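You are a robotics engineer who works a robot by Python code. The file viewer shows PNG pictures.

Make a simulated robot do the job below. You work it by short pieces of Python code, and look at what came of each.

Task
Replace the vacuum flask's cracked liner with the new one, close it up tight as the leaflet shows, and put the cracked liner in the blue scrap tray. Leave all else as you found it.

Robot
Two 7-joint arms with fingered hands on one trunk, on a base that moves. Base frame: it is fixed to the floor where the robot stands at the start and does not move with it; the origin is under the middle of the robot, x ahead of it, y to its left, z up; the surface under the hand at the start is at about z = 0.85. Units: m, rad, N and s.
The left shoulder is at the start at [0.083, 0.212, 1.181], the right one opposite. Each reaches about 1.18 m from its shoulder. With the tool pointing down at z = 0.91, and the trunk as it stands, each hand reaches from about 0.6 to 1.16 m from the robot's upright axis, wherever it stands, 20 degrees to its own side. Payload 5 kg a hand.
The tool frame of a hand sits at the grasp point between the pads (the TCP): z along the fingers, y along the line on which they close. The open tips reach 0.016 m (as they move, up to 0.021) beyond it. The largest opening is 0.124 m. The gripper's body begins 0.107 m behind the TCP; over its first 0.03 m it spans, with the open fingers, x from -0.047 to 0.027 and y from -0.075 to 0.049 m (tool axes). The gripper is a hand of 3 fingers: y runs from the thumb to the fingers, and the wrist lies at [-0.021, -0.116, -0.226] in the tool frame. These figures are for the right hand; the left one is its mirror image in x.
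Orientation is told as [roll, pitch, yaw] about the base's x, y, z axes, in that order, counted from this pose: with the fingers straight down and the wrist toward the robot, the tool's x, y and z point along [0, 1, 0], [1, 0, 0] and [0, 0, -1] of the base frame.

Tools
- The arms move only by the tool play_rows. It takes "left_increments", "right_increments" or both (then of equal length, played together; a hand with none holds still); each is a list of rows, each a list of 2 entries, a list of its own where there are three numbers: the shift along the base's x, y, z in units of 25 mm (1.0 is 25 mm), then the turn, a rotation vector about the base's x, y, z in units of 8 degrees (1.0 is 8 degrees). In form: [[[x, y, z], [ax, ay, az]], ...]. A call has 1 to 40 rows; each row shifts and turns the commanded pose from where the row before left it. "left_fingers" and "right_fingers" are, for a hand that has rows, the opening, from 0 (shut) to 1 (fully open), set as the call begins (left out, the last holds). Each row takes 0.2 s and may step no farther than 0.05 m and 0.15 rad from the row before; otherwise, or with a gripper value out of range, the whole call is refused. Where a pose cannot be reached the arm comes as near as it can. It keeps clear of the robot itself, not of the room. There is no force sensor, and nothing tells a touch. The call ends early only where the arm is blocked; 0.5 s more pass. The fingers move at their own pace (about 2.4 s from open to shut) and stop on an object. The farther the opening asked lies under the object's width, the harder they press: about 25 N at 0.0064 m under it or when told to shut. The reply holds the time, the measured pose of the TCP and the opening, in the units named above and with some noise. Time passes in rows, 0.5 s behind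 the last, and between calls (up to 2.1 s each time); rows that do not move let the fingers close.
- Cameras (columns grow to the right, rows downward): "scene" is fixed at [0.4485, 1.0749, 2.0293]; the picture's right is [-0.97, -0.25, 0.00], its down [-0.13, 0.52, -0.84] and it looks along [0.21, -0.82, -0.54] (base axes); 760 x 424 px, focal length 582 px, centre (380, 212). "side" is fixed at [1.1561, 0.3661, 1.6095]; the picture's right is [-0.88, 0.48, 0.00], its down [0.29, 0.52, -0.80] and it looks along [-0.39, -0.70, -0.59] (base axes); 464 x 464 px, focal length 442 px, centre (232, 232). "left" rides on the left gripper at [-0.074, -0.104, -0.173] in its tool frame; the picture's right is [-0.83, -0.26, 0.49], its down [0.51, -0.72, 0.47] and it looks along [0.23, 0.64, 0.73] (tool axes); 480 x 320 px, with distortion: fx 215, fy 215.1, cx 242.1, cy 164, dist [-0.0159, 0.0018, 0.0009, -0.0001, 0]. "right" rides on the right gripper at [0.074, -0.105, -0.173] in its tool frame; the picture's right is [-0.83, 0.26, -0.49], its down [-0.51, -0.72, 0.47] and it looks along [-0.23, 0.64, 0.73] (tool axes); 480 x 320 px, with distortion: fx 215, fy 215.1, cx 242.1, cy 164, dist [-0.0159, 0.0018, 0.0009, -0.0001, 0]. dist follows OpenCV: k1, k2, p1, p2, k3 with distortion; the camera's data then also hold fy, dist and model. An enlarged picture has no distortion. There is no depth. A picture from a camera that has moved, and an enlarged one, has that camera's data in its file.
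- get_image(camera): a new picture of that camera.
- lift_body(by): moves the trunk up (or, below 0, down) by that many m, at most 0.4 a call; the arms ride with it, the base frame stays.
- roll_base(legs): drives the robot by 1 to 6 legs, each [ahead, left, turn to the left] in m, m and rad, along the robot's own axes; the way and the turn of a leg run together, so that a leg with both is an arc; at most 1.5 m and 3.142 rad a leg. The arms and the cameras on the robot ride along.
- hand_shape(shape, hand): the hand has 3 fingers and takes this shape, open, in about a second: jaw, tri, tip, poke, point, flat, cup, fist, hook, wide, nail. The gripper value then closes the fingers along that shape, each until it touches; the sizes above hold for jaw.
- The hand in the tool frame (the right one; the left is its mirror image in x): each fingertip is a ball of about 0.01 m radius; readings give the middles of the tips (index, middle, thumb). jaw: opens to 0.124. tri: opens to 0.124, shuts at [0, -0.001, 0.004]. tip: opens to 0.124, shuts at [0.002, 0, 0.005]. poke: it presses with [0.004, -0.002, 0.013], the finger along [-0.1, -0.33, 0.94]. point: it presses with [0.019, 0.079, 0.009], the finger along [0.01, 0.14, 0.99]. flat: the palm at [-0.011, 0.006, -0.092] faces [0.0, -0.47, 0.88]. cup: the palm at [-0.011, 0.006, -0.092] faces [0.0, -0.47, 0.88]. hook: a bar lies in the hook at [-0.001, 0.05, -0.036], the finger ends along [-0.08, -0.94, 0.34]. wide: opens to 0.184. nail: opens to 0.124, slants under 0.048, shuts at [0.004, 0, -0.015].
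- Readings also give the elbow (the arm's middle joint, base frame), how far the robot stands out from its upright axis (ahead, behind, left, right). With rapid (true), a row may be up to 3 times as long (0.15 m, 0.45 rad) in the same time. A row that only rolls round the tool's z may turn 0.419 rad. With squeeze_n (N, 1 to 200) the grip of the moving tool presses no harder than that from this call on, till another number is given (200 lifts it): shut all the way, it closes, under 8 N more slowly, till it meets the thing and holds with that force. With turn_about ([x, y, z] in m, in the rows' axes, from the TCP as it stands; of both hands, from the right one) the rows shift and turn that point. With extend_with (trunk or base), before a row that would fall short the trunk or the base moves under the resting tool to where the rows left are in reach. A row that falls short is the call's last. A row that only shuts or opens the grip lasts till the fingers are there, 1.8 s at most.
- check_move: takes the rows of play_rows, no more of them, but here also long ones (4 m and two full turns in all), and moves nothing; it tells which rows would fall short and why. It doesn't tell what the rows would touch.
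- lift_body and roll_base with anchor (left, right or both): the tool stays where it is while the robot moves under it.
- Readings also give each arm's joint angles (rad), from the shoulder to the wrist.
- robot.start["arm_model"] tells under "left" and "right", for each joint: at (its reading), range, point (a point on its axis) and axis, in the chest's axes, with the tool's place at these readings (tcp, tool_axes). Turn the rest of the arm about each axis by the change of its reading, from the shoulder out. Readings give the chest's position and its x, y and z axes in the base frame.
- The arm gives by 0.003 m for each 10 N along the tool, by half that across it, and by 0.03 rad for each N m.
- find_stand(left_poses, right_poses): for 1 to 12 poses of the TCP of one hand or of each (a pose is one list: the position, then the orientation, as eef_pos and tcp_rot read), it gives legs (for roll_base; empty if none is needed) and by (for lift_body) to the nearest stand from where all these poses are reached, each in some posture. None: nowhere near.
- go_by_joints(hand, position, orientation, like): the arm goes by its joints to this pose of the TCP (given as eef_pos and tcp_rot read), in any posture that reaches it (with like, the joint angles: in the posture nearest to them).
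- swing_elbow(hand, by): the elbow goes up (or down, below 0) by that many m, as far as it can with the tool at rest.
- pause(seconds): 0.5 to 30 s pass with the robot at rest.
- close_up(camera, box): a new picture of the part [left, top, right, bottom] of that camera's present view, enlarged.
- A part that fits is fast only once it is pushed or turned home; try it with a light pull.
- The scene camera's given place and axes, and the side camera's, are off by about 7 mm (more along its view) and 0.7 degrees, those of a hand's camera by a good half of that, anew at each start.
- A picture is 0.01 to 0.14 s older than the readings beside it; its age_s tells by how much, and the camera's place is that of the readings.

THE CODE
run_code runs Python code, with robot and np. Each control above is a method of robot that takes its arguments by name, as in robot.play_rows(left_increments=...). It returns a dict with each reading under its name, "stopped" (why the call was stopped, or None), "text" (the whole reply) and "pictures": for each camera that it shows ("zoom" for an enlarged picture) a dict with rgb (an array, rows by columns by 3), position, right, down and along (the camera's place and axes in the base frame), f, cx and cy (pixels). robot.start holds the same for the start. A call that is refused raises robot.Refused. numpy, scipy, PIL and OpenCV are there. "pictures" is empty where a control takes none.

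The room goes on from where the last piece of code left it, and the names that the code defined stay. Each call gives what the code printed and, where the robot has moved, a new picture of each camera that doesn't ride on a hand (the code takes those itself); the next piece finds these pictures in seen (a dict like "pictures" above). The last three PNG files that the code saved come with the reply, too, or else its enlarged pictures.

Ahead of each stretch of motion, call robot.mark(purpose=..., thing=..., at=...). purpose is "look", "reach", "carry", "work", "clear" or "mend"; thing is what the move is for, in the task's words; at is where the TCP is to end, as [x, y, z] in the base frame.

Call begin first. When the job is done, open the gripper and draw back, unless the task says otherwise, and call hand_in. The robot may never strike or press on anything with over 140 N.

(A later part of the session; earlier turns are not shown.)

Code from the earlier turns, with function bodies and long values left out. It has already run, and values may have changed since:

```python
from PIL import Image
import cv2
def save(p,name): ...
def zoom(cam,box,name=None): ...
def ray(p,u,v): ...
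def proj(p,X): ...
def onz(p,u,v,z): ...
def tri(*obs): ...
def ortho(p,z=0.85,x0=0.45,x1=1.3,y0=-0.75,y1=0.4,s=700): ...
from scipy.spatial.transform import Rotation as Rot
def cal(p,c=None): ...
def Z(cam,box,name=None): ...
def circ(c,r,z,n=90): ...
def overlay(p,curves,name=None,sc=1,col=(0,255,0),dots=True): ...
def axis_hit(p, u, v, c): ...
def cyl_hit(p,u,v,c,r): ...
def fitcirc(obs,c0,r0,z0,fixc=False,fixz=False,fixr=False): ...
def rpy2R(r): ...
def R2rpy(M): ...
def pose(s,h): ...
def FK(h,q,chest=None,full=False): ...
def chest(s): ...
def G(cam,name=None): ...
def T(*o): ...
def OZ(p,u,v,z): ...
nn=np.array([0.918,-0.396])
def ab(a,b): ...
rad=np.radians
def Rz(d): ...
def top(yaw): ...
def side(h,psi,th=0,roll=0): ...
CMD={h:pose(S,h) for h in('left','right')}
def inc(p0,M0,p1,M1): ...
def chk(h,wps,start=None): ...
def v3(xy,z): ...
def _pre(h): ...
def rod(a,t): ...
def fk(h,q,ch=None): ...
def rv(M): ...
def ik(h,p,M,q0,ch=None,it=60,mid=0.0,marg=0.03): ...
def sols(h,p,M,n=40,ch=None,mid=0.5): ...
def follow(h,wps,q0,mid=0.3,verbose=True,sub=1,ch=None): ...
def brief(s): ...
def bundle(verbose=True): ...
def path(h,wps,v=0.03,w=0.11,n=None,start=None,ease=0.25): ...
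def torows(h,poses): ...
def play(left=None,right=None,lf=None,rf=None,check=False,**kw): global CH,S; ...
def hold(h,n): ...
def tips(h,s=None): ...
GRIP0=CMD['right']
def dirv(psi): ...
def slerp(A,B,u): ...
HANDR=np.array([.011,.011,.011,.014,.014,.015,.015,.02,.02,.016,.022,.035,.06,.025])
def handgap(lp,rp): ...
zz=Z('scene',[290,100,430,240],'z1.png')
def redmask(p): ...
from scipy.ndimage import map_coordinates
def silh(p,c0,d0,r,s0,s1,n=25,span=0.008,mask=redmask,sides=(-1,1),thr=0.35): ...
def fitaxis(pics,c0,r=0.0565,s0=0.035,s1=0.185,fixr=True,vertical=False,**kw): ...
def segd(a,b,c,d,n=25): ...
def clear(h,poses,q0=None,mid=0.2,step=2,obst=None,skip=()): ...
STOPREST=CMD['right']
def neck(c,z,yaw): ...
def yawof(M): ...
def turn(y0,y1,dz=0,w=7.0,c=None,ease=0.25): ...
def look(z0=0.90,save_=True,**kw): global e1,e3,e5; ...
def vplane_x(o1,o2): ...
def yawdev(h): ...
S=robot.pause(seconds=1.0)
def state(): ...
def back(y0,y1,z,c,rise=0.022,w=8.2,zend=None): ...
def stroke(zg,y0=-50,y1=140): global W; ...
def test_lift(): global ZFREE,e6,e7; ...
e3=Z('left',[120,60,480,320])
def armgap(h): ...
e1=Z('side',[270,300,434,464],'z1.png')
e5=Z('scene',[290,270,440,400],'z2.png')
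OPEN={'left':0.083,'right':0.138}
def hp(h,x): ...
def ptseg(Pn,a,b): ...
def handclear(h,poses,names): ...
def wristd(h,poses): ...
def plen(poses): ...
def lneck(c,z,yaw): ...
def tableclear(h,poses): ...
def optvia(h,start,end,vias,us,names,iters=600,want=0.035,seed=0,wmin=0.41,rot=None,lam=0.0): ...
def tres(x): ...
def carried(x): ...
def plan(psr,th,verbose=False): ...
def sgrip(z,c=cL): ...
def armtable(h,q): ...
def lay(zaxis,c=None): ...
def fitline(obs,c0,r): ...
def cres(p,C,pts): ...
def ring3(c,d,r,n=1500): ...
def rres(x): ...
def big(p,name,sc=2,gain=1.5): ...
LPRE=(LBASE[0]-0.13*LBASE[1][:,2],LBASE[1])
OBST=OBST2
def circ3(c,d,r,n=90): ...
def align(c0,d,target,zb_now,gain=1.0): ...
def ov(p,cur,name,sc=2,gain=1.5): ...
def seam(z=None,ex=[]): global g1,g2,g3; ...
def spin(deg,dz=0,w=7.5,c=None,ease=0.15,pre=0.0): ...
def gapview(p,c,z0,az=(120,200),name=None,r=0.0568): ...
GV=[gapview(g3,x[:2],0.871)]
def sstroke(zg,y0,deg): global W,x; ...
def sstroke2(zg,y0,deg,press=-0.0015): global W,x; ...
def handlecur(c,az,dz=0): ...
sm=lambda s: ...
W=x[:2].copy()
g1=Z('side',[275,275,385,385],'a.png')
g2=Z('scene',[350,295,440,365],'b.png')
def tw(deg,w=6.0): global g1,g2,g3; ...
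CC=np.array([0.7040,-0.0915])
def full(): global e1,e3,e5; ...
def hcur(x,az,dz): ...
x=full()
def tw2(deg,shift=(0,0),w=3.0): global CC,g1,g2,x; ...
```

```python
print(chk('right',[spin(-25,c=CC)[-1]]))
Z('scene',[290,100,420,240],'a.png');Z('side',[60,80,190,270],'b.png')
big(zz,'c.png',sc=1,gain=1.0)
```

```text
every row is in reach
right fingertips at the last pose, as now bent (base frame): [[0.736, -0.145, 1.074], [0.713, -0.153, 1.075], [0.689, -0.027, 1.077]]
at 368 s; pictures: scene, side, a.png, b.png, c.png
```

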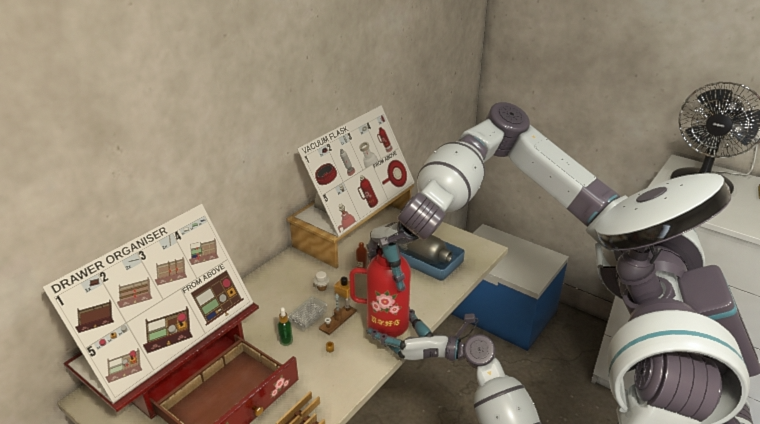

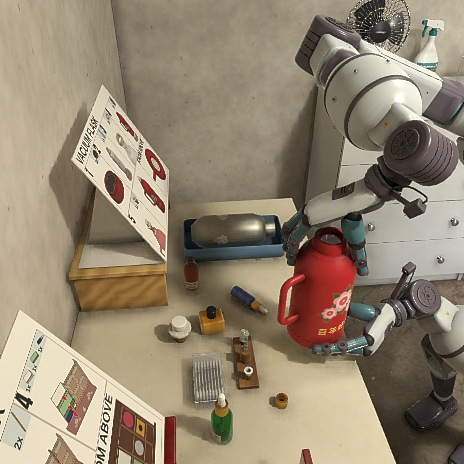

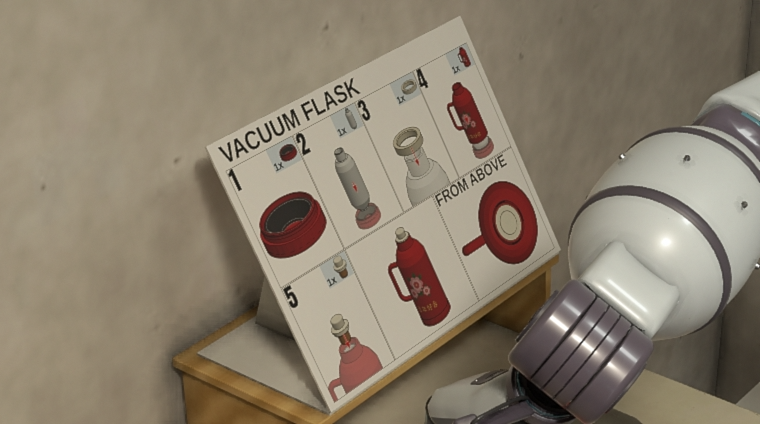

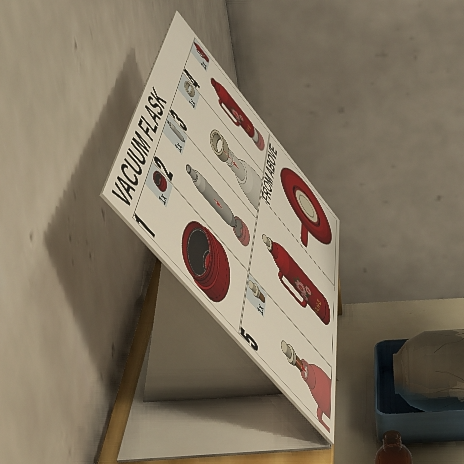

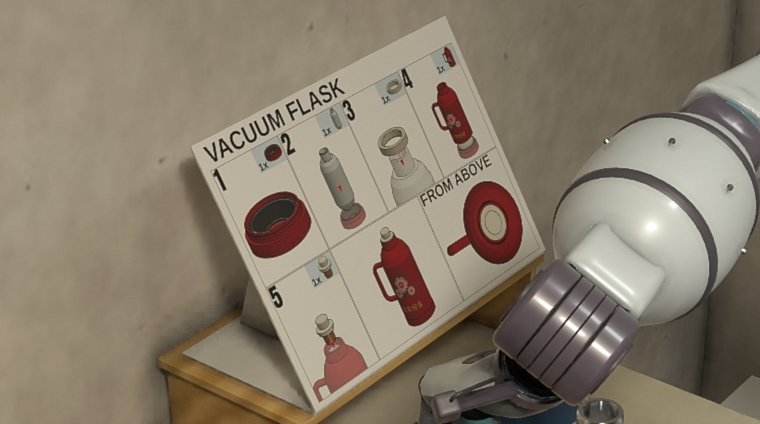

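```python
gprev=g1
tw2(-9)
```

```text
t 369.2 stopped None
left [ 0.7025 -0.09    0.9019] [-90.2   3.6  53.5] open 0.0816 q [0.757, 0.176, -0.806, 2.079, -0.901, -1.049, 2.583] el [0.2055, 0.2704, 0.7047]
right [ 0.7123 -0.0912  1.0825] [  0.3   0.2 -54.6] open 0.1066 q [2.595, 0.532, -1.826, 1.901, 1.438, -1.838, 2.211] el [0.474, -0.4213, 1.3545]
chest [0.0669, 0.0006, 1.1784] [0.5302, 0.0, 0.8479] base [-0.0024, -0.0, 0.003]
["right joints allow a turn about the tool's z of: [1.222, -4.887]"]
right dev mm [ 1.7  1.4 -2.2] deg [ 0.3 -0.2  1.4] tips [[0.0089, 0.0551, 0.0062], [-0.0149, 0.057, 0.0048], [-0.0016, -0.0696, 0.0033]]
dev -1.47 1.4 L [[-0.0083, 0.063, 0.0051], [0.0163, 0.0063, 0.0058], [0.0011, -0.0674, 0.004]] R [[0.0089, 0.0551, 0.0062], [-0.0149, 0.057, 0.0048], [-0.0016, -0.0696, 0.0033]]
left pos [ 0.7025 -0.09    0.9019]
axis at z=0.925: [ 0.7069 -0.0917] tilt deg [-1.47 -0.37] r 0.0565 {('side', -1): (14, 0.45), ('side', 1): (19, -0.24), ('scene', -1): (25, -0.48), ('scene', 1): (18, -0.13), ('left', -1): (19, 0.41), ('left', 1): (17, 0.25)}
yaw cmd -56.00000000000001
at 369 s; pictures: scene, side, a.png, b.png, c.png
```

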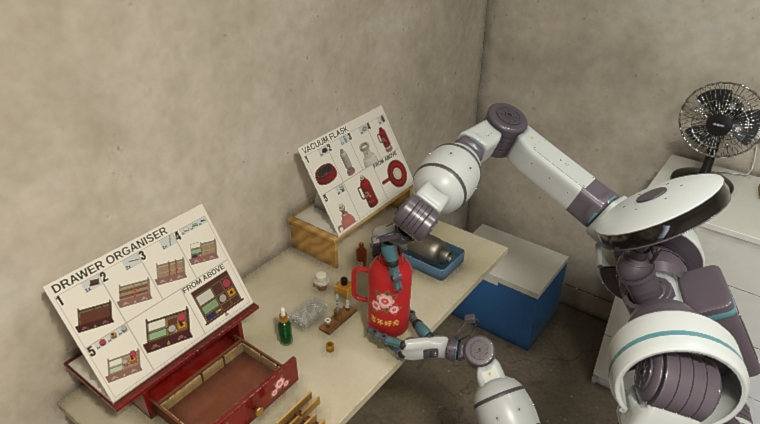

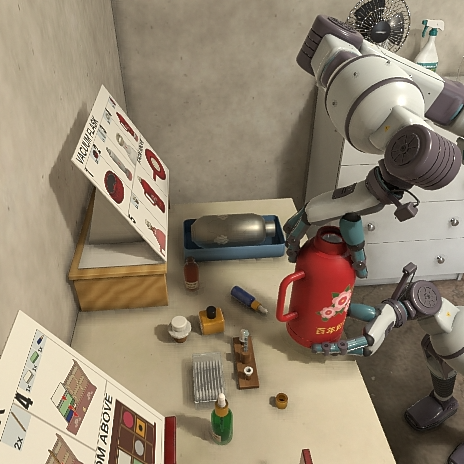

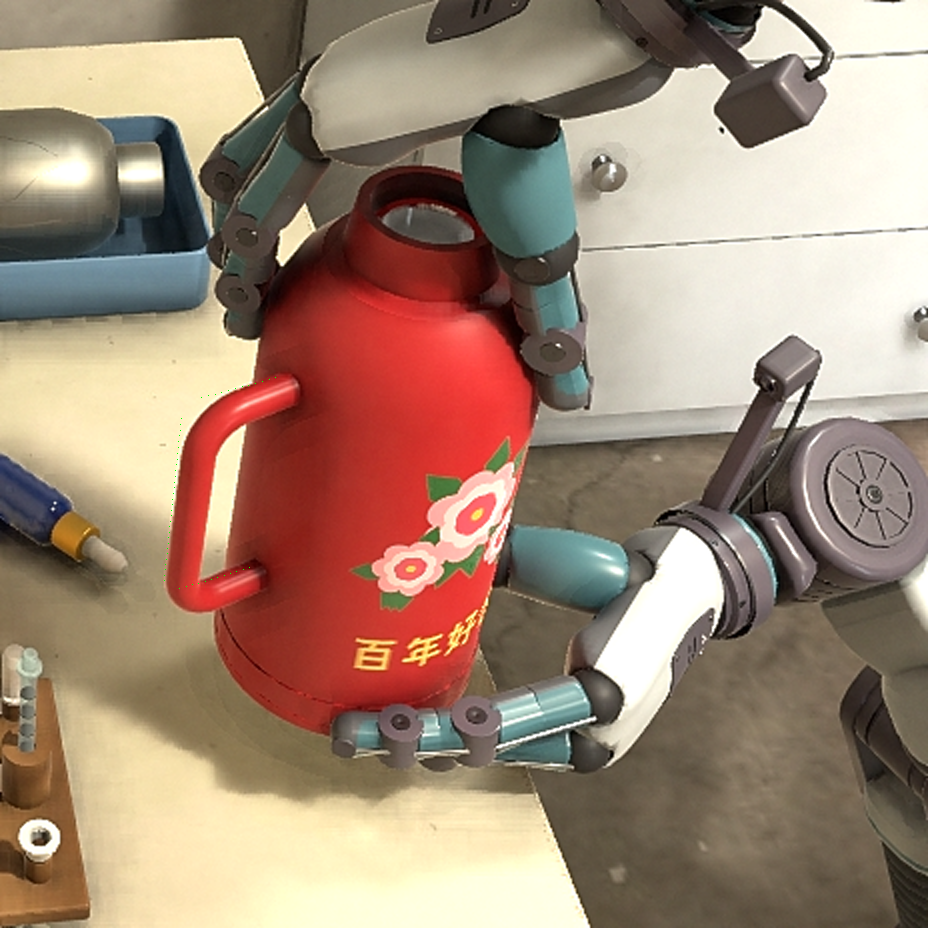

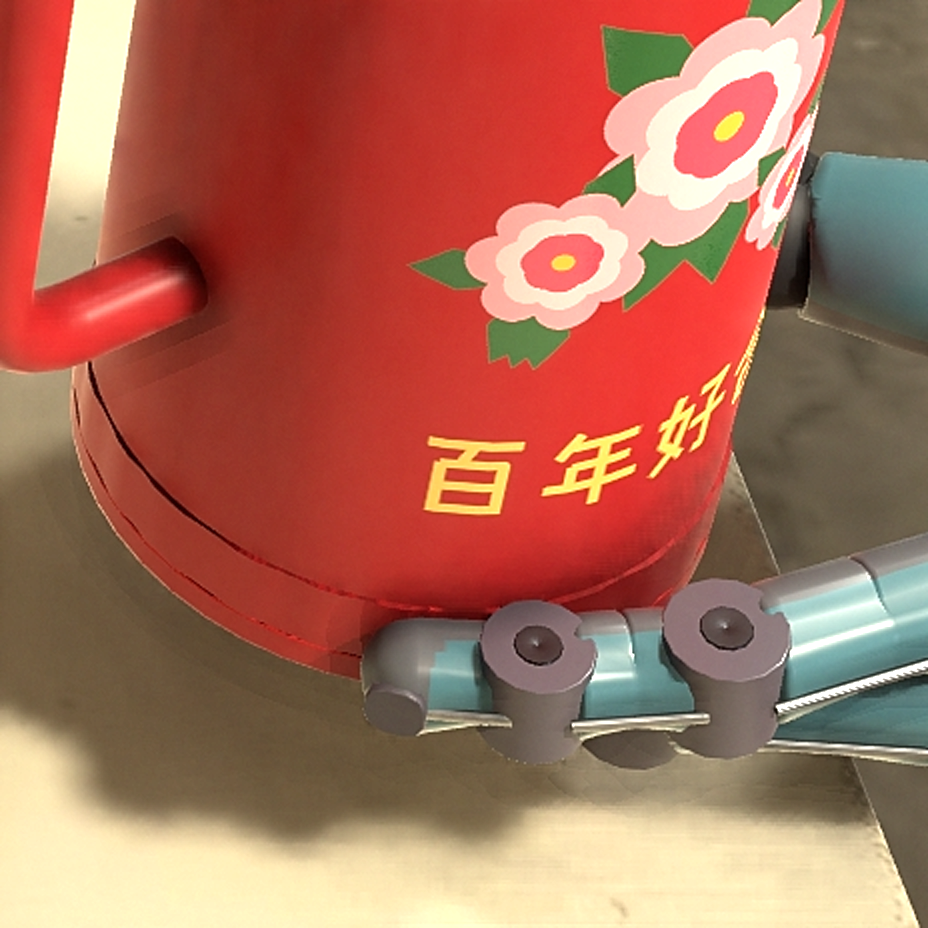

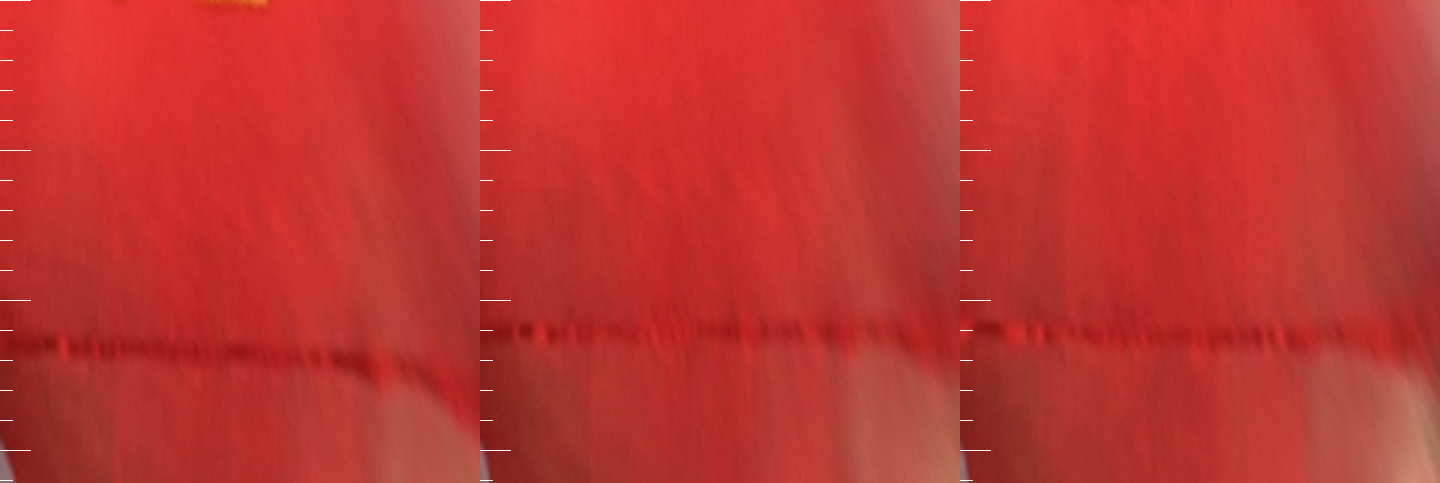

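```python
def unwrap(p,x,z0,az=(-20,90),zr=(0.045,-0.024),r=0.057,gain=1.7):
    q=cal(p);A=np.radians(np.arange(az[0],az[1],0.125));zs=z0+np.arange(zr[0],zr[1],-0.00015)
    d=np.array([x[2],x[3],1.]);d/=np.linalg.norm(d);e1_=np.array([1,0,0.])-d*d[0];e1_/=np.linalg.norm(e1_);e2_=np.cross(d,e1_)
    X=(v3(x[:2],0.925)+np.multiply.outer(zs-0.925,d)[:,None,:]+r*(np.outer(np.cos(A),e1_)+np.outer(np.sin(A),e2_))[None]).reshape(-1,3);uv=proj(q,X)
    im=np.stack([map_coordinates(np.asarray(p['rgb'])[...,k].astype(float),[uv[:,1],uv[:,0]],order=1) for k in range(3)],1).reshape(len(zs),len(A),3)
    im=np.clip(im*gain,0,255).astype(np.uint8)
    for k in range(0,len(A),80): cv2.line(im,(k,0),(k,20),(255,255,255),1);cv2.line(im,(k,len(zs)-20),(k,len(zs)),(0,0,255),1)
    return im
xp=np.array([0.7075,-0.0912,rad(-0.27),rad(0.76)])
Image.fromarray(np.vstack([unwrap(gprev,xp,0.918),unwrap(g1,x,0.918)])).save('a.png')
```

```text
at 369 s; pictures: a.png
```

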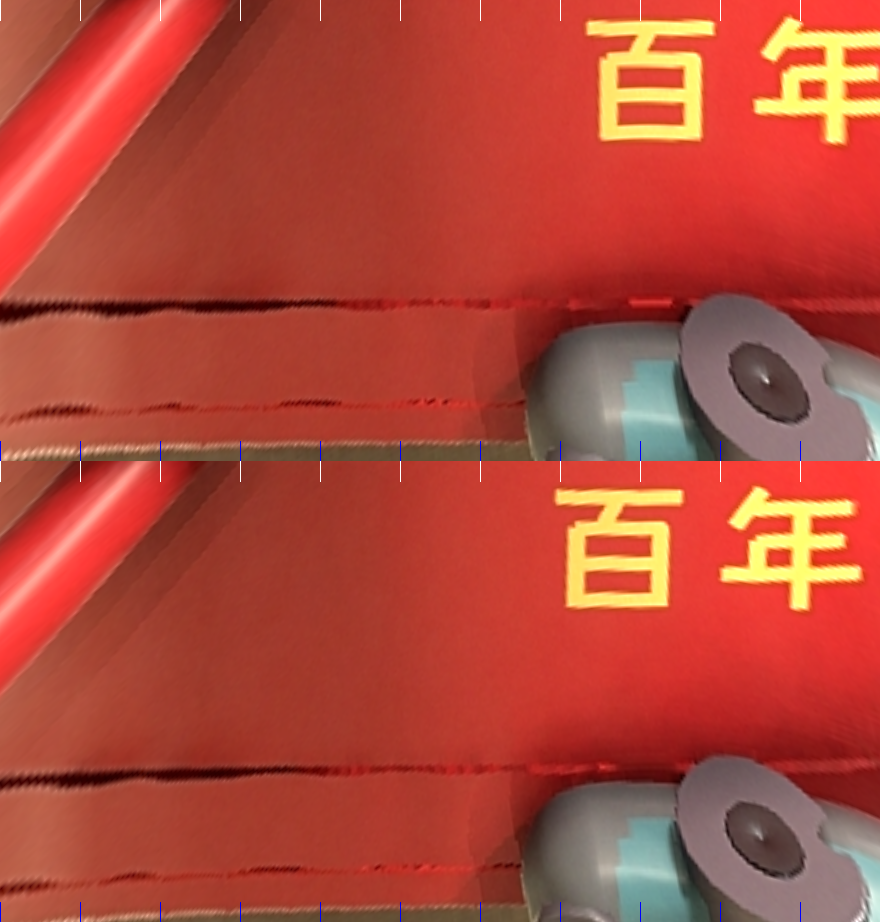

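```python
F0=np.array([1.0857,-0.240])
for z in (1.15,1.165,1.18):
    for yw in (0,10,20,30):
        t=chk('right',[neck((0.85,-0.15),1.165,-20),neck((1.0,-0.21),1.15,yw),neck(F0,z,yw)])
        print(z,yw,t.split('\n')[0][:200])
print(GRIP0, STOPREST)
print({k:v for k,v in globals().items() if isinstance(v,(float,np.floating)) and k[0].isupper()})
```

```text
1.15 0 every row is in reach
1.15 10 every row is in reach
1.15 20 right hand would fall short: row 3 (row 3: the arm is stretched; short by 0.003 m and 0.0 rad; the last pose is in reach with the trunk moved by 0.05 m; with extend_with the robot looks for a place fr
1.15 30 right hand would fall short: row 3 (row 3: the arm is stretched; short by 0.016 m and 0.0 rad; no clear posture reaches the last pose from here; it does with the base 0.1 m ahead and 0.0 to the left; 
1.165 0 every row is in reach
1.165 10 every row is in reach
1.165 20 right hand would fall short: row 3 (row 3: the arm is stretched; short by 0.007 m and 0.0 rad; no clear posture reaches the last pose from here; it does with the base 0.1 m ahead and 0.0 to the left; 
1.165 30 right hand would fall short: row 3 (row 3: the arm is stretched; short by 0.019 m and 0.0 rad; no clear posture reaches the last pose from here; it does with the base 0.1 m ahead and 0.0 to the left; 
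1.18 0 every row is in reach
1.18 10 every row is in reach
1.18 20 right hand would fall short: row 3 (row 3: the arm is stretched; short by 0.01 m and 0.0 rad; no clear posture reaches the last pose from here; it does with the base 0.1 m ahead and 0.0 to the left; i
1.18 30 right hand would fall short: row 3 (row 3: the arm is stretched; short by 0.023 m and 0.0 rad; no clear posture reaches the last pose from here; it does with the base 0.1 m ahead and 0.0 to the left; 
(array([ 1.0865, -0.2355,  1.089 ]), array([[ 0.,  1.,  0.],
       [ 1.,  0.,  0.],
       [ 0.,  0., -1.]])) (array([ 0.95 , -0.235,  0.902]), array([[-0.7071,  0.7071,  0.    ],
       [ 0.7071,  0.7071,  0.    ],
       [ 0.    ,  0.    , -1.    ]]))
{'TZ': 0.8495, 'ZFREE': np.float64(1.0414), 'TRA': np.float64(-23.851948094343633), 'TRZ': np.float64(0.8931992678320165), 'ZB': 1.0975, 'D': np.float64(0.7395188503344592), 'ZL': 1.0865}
at 369 s; pictures: scene, side
```

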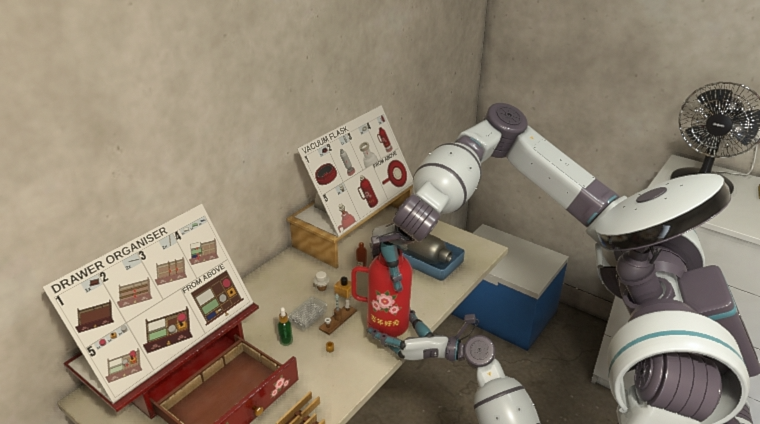

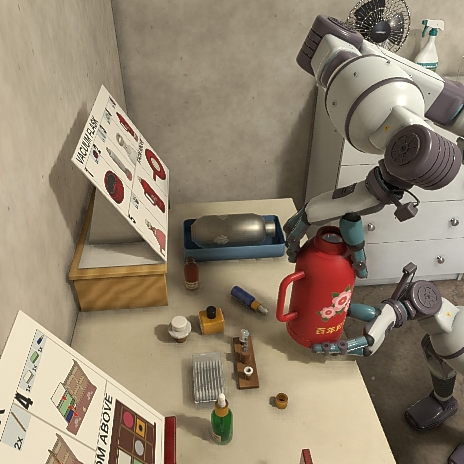

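```python
FT=F0-0.002*nn
YF=7
AXF=np.array([-0.0035,-0.0045,0])
def fneck(c,z,yaw): return (v3(c,z)-top(yaw)@AXF,top(yaw))
p,M=CMD['right']
wps=[fneck((0.725,-0.098),1.125,-47),fneck((0.79,-0.125),1.168,-33),fneck((0.88,-0.165),1.174,-17),fneck((0.98,-0.205),1.160,-3),fneck((1.055,-0.23),1.13,5),fneck(FT,1.065,YF)]
rpF=path('right',wps,v=0.026,w=0.09,ease=0.22)
OPEN['right']=0.108
OB={k:v for k,v in OBST.items() if k in('leaf','oil','pip','bcap','green')}
OB['stop']=(np.array([0.952,-0.2395,0.86]),np.array([0.952,-0.2395,0.885]),0.027)
qF=clear('right',rpF+[fneck(FT,1.04,YF)],obst=OB,step=1)
for q,Mq in rpF:
    c=q+Mq@AXF;zb=c[2]-0.191
    print(np.round(c,3),round(yawof(Mq)),'bottom %.3f'%zb,{k:(round(np.linalg.norm(c[:2]-b[:2])-0.0575-r,3),round(zb-b[2]-(r if k in('bcap','stop') else 0),3)) for k,(a,b,r) in OB.items() if k in('pip','bcap','stop') and np.linalg.norm(c[:2]-b[:2])-0.0575-r<0.03})
OPEN['right']=0.13
H=hp('right',fneck(FT,1.037,YF));print('wall gap',(0.117-((H[:,:2]-F0)@nn+HANDR)).min())
play(right=rpF,check=True)
OB2=dict(OB);OB2.pop('stop');OB2['flask']=(v3(FT,0.86),v3(FT,1.04),0.0575)
OPEN['right']=0.056
for yw in (40,45,50,55,60):
    print(yw);clear('right',path('right',[((0.97,-0.235,1.14),top(yw-10)),((0.952,-0.236,1.05),top(yw)),((0.95,-0.235,0.902),top(yw))],start=fneck(FT,1.14,YF)),q0=qF,obst=OB2,step=1)
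```

```text
{} maxerr 0.000 end q [ 2.13  0.34 -1.18  0.61  1.17 -1.15  0.12] el [ 0.55 -0.34  1.18]
[ 0.706 -0.091  1.087] -56 bottom 0.896 {}
[ 0.708 -0.092  1.094] -54 bottom 0.903 {}
[ 0.713 -0.093  1.105] -52 bottom 0.914 {}
[ 0.72  -0.096  1.118] -49 bottom 0.927 {}
[ 0.732 -0.101  1.133] -45 bottom 0.942 {}
[ 0.75  -0.108  1.149] -41 bottom 0.958 {}
[ 0.772 -0.117  1.162] -37 bottom 0.971 {'pip': (np.float64(0.025), np.float64(0.028))}
[ 0.794 -0.127  1.168] -32 bottom 0.977 {'pip': (np.float64(0.004), np.float64(0.034))}
[ 0.816 -0.136  1.171] -28 bottom 0.980 {'pip': (np.float64(-0.014), np.float64(0.037))}
[ 0.839 -0.147  1.173] -24 bottom 0.982 {'pip': (np.float64(-0.025), np.float64(0.039)), 'bcap': (np.float64(0.01), np.float64(0.072))}
[ 0.863 -0.157  1.174] -20 bottom 0.983 {'pip': (np.float64(-0.021), np.float64(0.04)), 'bcap': (np.float64(-0.007), np.float64(0.073))}
[ 0.886 -0.168  1.174] -16 bottom 0.983 {'pip': (np.float64(-0.005), np.float64(0.04)), 'bcap': (np.float64(-0.017), np.float64(0.073)), 'stop': (np.float64(0.013), np.float64(0.071))}
[ 0.909 -0.177  1.172] -13 bottom 0.981 {'pip': (np.float64(0.016), np.float64(0.038)), 'bcap': (np.float64(-0.019), np.float64(0.071)), 'stop': (np.float64(-0.009), np.float64(0.069))}
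[ 0.933 -0.187  1.169] -10 bottom 0.978 {'bcap': (np.float64(-0.012), np.float64(0.068)), 'stop': (np.float64(-0.028), np.float64(0.066))}
[ 0.956 -0.196  1.165] -6 bottom 0.974 {'bcap': (np.float64(0.003), np.float64(0.064)), 'stop': (np.float64(-0.041), np.float64(0.062))}
[ 0.979 -0.205  1.16 ] -3 bottom 0.969 {'bcap': (np.float64(0.021), np.float64(0.059)), 'stop': (np.float64(-0.04), np.float64(0.057))}
[ 1.003 -0.213  1.154] -1 bottom 0.963 {'stop': (np.float64(-0.027), np.float64(0.051))}
[ 1.028 -0.221  1.146] 2 bottom 0.955 {'stop': (np.float64(-0.007), np.float64(0.043))}
[ 1.049 -0.228  1.135] 4 bottom 0.944 {'stop': (np.float64(0.013), np.float64(0.032))}
[ 1.063 -0.233  1.121] 5 bottom 0.930 {'stop': (np.float64(0.027), np.float64(0.018))}
[ 1.073 -0.236  1.104] 6 bottom 0.913 {}
[ 1.079 -0.238  1.088] 6 bottom 0.897 {}
[ 1.082 -0.239  1.075] 7 bottom 0.884 {}
[ 1.083 -0.239  1.068] 7 bottom 0.877 {}
[ 1.084 -0.239  1.065] 7 bottom 0.874 {}
wall gap 0.023110553172513787
25 rows: every row is in reach
right fingertips at the last pose, as now bent (base frame): [[1.142, -0.22, 1.055], [1.146, -0.244, 1.056], [1.02, -0.244, 1.058]]
40
   {'leaf': (np.float64(0.052), 'hand', 15), 'bcap': (np.float64(0.014), 'hand', 15), 'flask': (np.float64(0.008), 'hand', 10)} maxerr 0.000 end q [ 1.81  0.66 -1.06  1.2   1.39 -1.13 -0.28] el [ 0.47 -0.48  1.06]
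45
   {'leaf': (np.float64(0.049), 'hand', 16), 'bcap': (np.float64(0.017), 'hand', 16), 'flask': (np.float64(0.013), 'hand', 11)} maxerr 0.000 end q [ 1.81  0.65 -1.04  1.16  1.44 -1.16 -0.41] el [ 0.47 -0.47  1.06]
50
   {'leaf': (np.float64(0.047), 'hand', 17), 'bcap': (np.float64(0.02), 'hand', 17), 'flask': (np.float64(0.018), 'hand', 12)} maxerr 0.000 end q [ 1.81  0.63 -1.02  1.12  1.49 -1.19 -0.53] el [ 0.47 -0.47  1.06]
55
   {'leaf': (np.float64(0.038), 'arm', 18), 'bcap': (np.float64(0.024), 'hand', 18), 'flask': (np.float64(0.023), 'hand', 13)} maxerr 0.000 end q [ 1.81  0.61 -1.01  1.07  1.53 -1.23 -0.64] el [ 0.48 -0.46  1.06]
60
   {'leaf': (np.float64(0.029), 'arm', 19), 'bcap': (np.float64(0.027), 'hand', 19), 'flask': (np.float64(0.027), 'hand', 3)} maxerr 0.000 end q [ 1.82  0.59 -1.    1.02  1.57 -1.27 -0.76] el [ 0.49 -0.45  1.06]
at 369 s; pictures: scene, side
```

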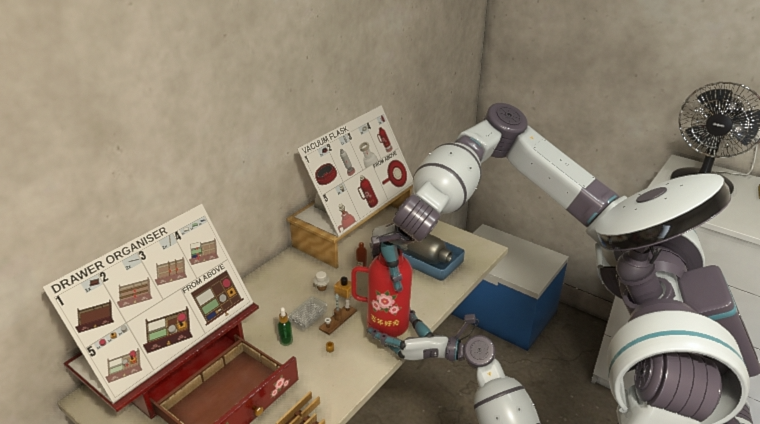

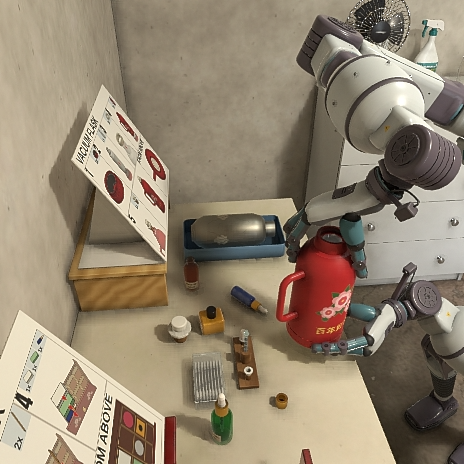

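```python
robot.mark(purpose='clear',thing="vacuum flask's base",at=[float(v) for v in LPRE[0]])
play(left=hold('left',1),lf=0.76);state()
x=full()
g1=Z('side',[280,290,360,370],'b.png');ov(e1,[hcur(x,-3,0.047)],'a.png');big(e3,'c.png')
```

```text
t 372.7 stopped None
left [ 0.7033 -0.0894  0.904 ] [-90.1   3.8  55.1] open 0.1419 q [0.754, 0.157, -0.806, 2.073, -0.922, -1.073, 2.581] el [0.2024, 0.2593, 0.7041]
right [ 0.7114 -0.0932  1.0805] [ -0.1   0.  -56.4] open 0.1054 q [2.594, 0.524, -1.829, 1.892, 1.447, -1.854, 2.236] el [0.4737, -0.423, 1.3526]
chest [0.0669, 0.0005, 1.1784] [0.5302, -0.0001, 0.8479] base [-0.0024, -0.0, 0.003]
["left joints allow a turn about the tool's z of: [6.283, -1.92]"]
left dev mm [ 1.1 -1.4 -2.2] deg [-0.  -0.1  0.1] tips [[-0.0086, 0.0797, -0.0008], [0.0147, 0.0788, 0.0012], [0.0009, -0.0806, -0.0028]]
dev 0.12 -0.38 L [[-0.0086, 0.0797, -0.0008], [0.0147, 0.0788, 0.0012], [0.0009, -0.0806, -0.0028]] R [[0.0081, 0.0548, 0.0058], [-0.0149, 0.057, 0.0048], [-0.0007, -0.0691, 0.0031]]
axis at z=0.925: [ 0.7094 -0.0919] tilt deg [-2.59 -0.44] r 0.0565 {('side', -1): (11, 0.42), ('side', 1): (18, -0.6), ('scene', -1): (25, -0.48), ('scene', 1): (18, 0.01), ('left', -1): (19, 0.26), ('left', 1): (19, -0.25)}
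at 373 s; pictures: scene, side, b.png, a.png, c.png
```

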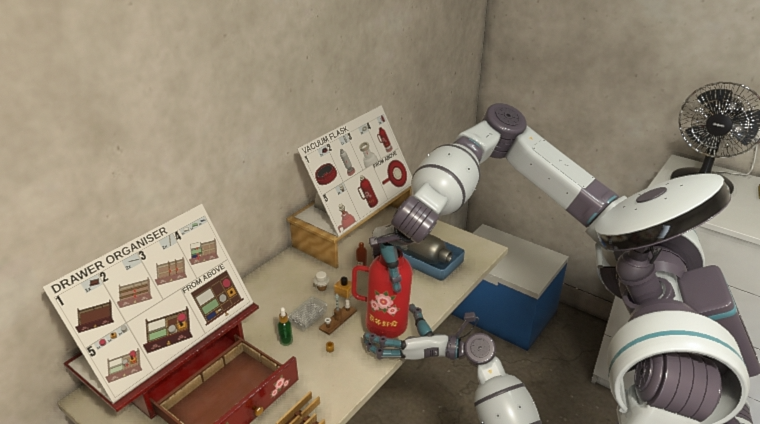

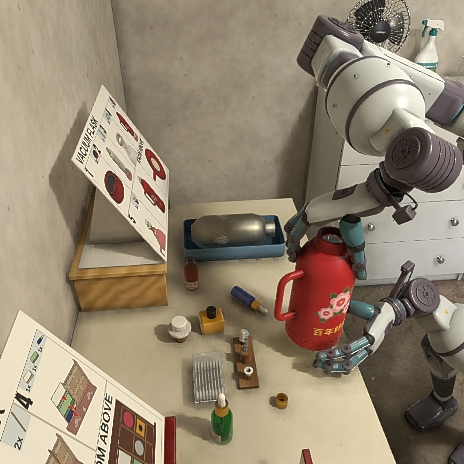

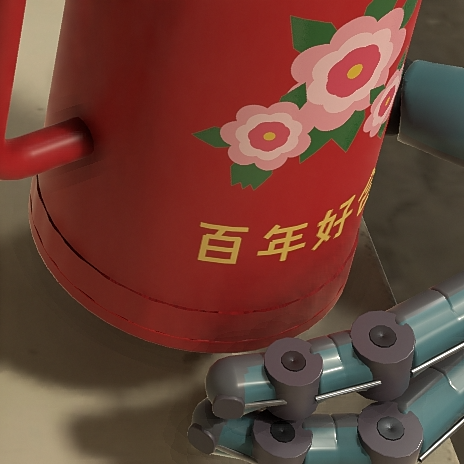

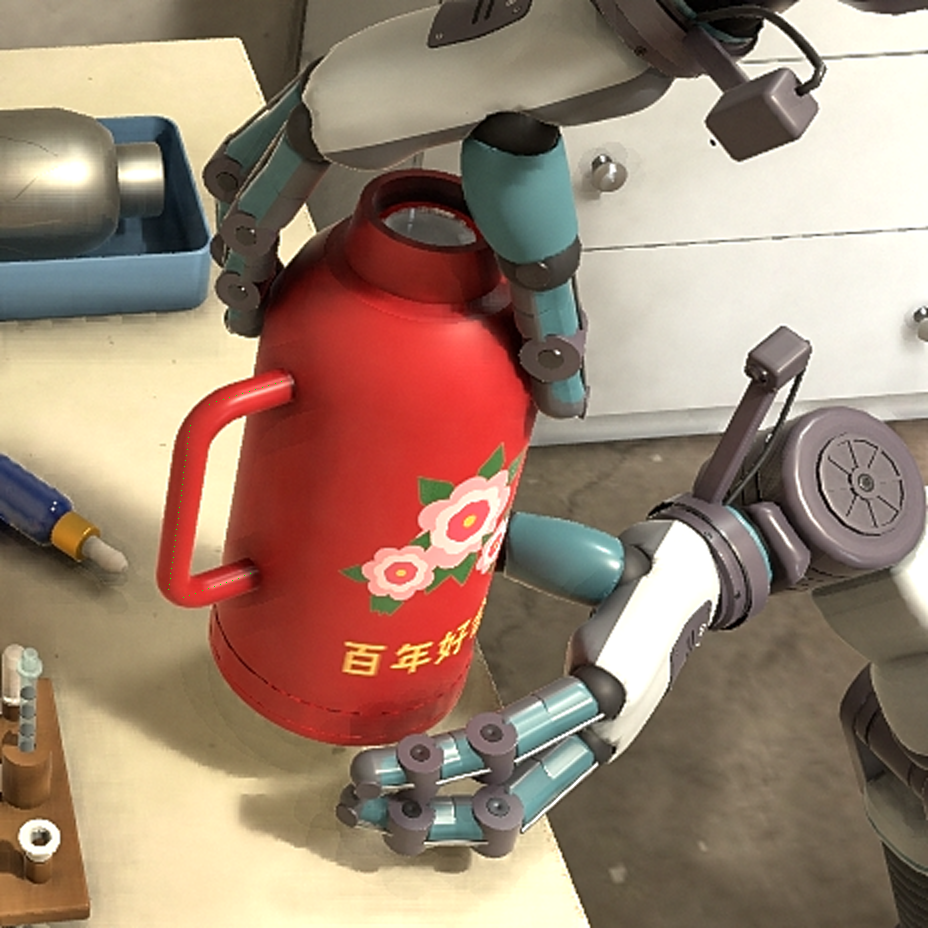

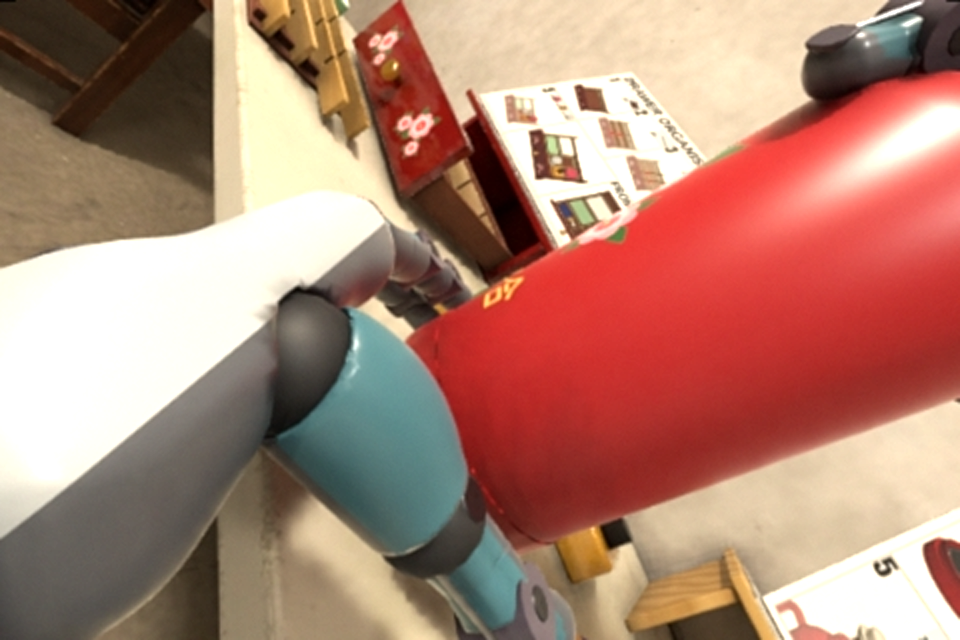

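```python
d=np.array([x[2],x[3],1]);d/=np.linalg.norm(d);c0=v3(x[:2],0.925)
g2=Z('scene',[355,300,425,350]);g4=Z('side',[270,205,380,295]);g5=Z('scene',[350,225,440,300])
def ringsAt(zb): return [circ3(c0+(zb-0.925)*d,d,0.0575),circ3(c0+(zb+0.021-0.925)*d,d,0.0575),circ3(c0+(zb+0.2435-0.925)*d,d,0.028)]
Image.fromarray(np.vstack([unwrap(g1,x,0.918),unwrap(g2,x,0.918,az=(70,180))])).save('a.png')
ov(g4,ringsAt(0.893),'b.png');ov(g5,ringsAt(0.893),'c.png')
tp=tips('right');s=(tp-c0)@d;print('tip radial',np.linalg.norm(tp-c0-np.outer(s,d),axis=1),'tip z along axis',s+0.925)
```

```text
tip radial [0.0617 0.0625 0.0644] tip z along axis [1.0731 1.075  1.0785]
at 373 s; pictures: a.png, b.png, c.png
```

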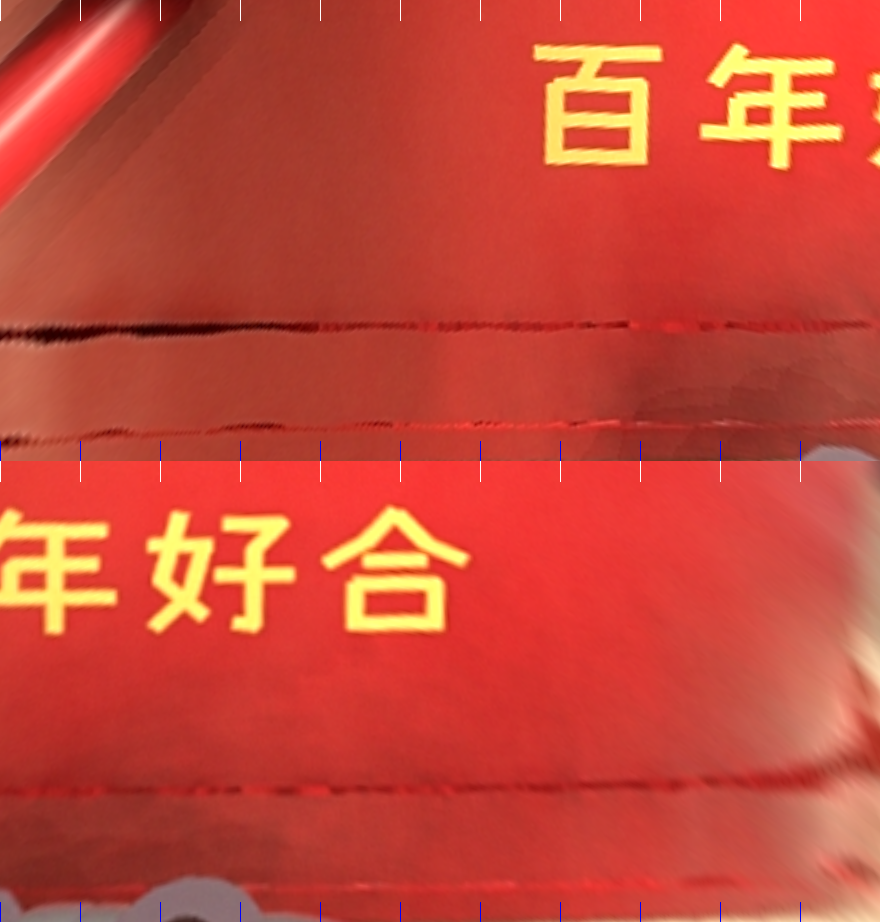

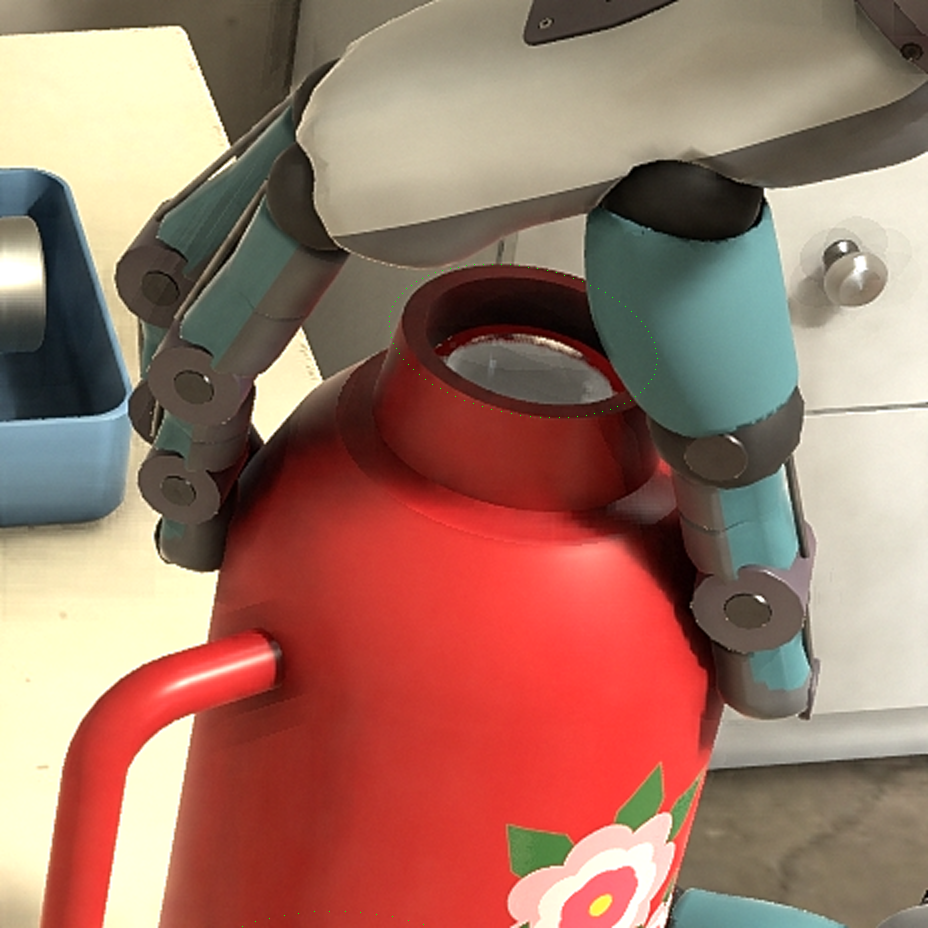

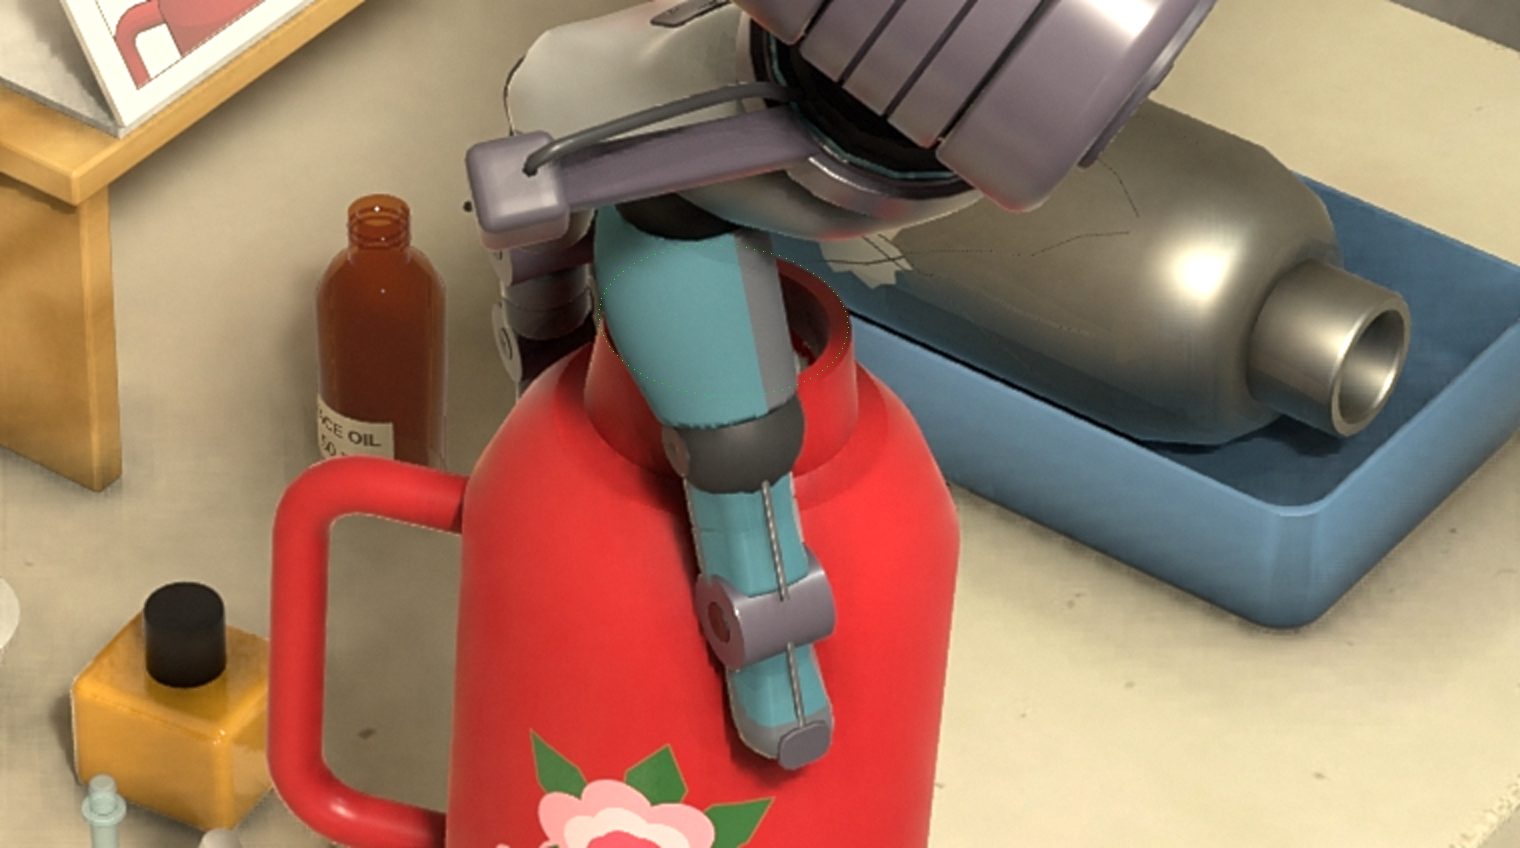

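```python
pm,Mm=pose(S,'right')
d=np.array([rad(-2.4),rad(-0.4),1]);d/=np.linalg.norm(d)
foot=c0+(0.893-0.925)*d
FOOT_T=Mm.T@(foot-pm);D_T=Mm.T@d;print(FOOT_T,D_T)
def fpose(c,zb,yaw,g=1.0):
    M=top(yaw);w=np.cross(M@D_T,[0,0,1.]);M=Rot.from_rotvec(w*g).as_matrix()@M
    return (v3(c,zb)-M@FOOT_T,M)
YF=7
wps=[fpose((0.728,-0.099),0.936,-48,0.2),fpose((0.792,-0.126),0.982,-33,0.5),fpose((0.88,-0.165),0.989,-17,0.8),fpose((0.98,-0.205),0.975,-3),fpose((1.055,-0.23),0.945,5),fpose(FT,0.882,YF)]
rpF=path('right',wps,v=0.024,w=0.08,ease=0.24)
lp=path('left',[LPRE],v=0.025,ease=0.3)
OPEN['right']=0.108
clear('right',rpF,obst=OB,step=1)
H=hp('right',fpose(FT,0.85,YF));print('wall gap',(0.117-((H[:,:2]-F0)@nn+HANDR)).min())
rr=hold('right',2)+rpF
t=play(left=lp,right=rr,check=True)
if 'every row is in reach' in t:
    robot.mark(purpose='carry',thing="vacuum flask, back to its place",at=[float(v) for v in fpose(FT,0.853,YF)[0]])
    play(left=lp,right=rr);state()
    f1=Z('side',[70,200,220,390],'a.png');f2=Z('scene',[225,185,345,315],'b.png');f3=G('right','c.png')
    x=fitaxis([f1,f2],v3(FT,0.90),s0=0.01,s1=0.14)
```

```text
[ 0.0005 -0.0017  0.1875] [-0.0397 -0.0174 -0.9991]
   {} maxerr 0.000 end q [ 2.18  0.3  -1.2   0.55  1.16 -1.19  0.09] el [ 0.55 -0.32  1.2 ]
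wall gap 0.02948702896300312
29 rows: every row is in reach
left fingertips at the last pose, as now bent (base frame): [[0.64, 0.047, 0.908], [0.641, 0.044, 0.885], [0.546, -0.084, 0.911]]
right fingertips at the last pose, as now bent (base frame): [[1.142, -0.218, 1.057], [1.146, -0.24, 1.059], [1.02, -0.24, 1.063]]
t 379.6 stopped None
left [ 0.5961 -0.0178  0.9054] [-90.    3.8  55.1] open 0.1408 q [0.548, 0.33, -0.813, 2.335, -0.984, -1.1, 2.601] el [0.1054, 0.3409, 0.7088]
right [ 1.0875 -0.2319  1.0646] [-2.2  0.7  6.5] open 0.1049 q [2.278, 0.332, -1.62, 0.586, 1.517, -1.066, 0.155] el [0.5437, -0.3321, 1.235]
chest [0.0684, -0.0003, 1.1802] [0.528, -0.0002, 0.8493] base [-0.0024, -0.0, 0.003]
["left joints allow a turn about the tool's z of: [4.712, -2.094]", "right joints allow a turn about the tool's z of: [0.873, -0.349]"]
left dev mm [ 0.7  1.5 -1.6] deg [ 0.  -0.   0.1] tips [[-0.0086, 0.0797, -0.0008], [0.0147, 0.0788, 0.0012], [0.0009, -0.0806, -0.0028]]
right dev mm [-0.4 -0.2 -4.7] deg [ 0.1 -0.2 -0.5] tips [[0.0081, 0.0548, 0.0058], [-0.0153, 0.0573, 0.0055], [-0.0007, -0.0691, 0.0031]]
dev 0.12 -0.51 L [[-0.0086, 0.0797, -0.0008], [0.0147, 0.0788, 0.0012], [0.0009, -0.0806, -0.0028]] R [[0.0081, 0.0548, 0.0058], [-0.0153, 0.0573, 0.0055], [-0.0007, -0.0691, 0.0031]]
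axis at z=0.900: [ 1.0864 -0.238 ] tilt deg [-0.77 -1.45] r 0.0565 {('side', -1): (16, -0.39), ('side', 1): (21, -0.15), ('scene', -1): (16, -0.57), ('scene', 1): (17, -0.2)}
at 380 s; pictures: scene, side, a.png, b.png, c.png
```

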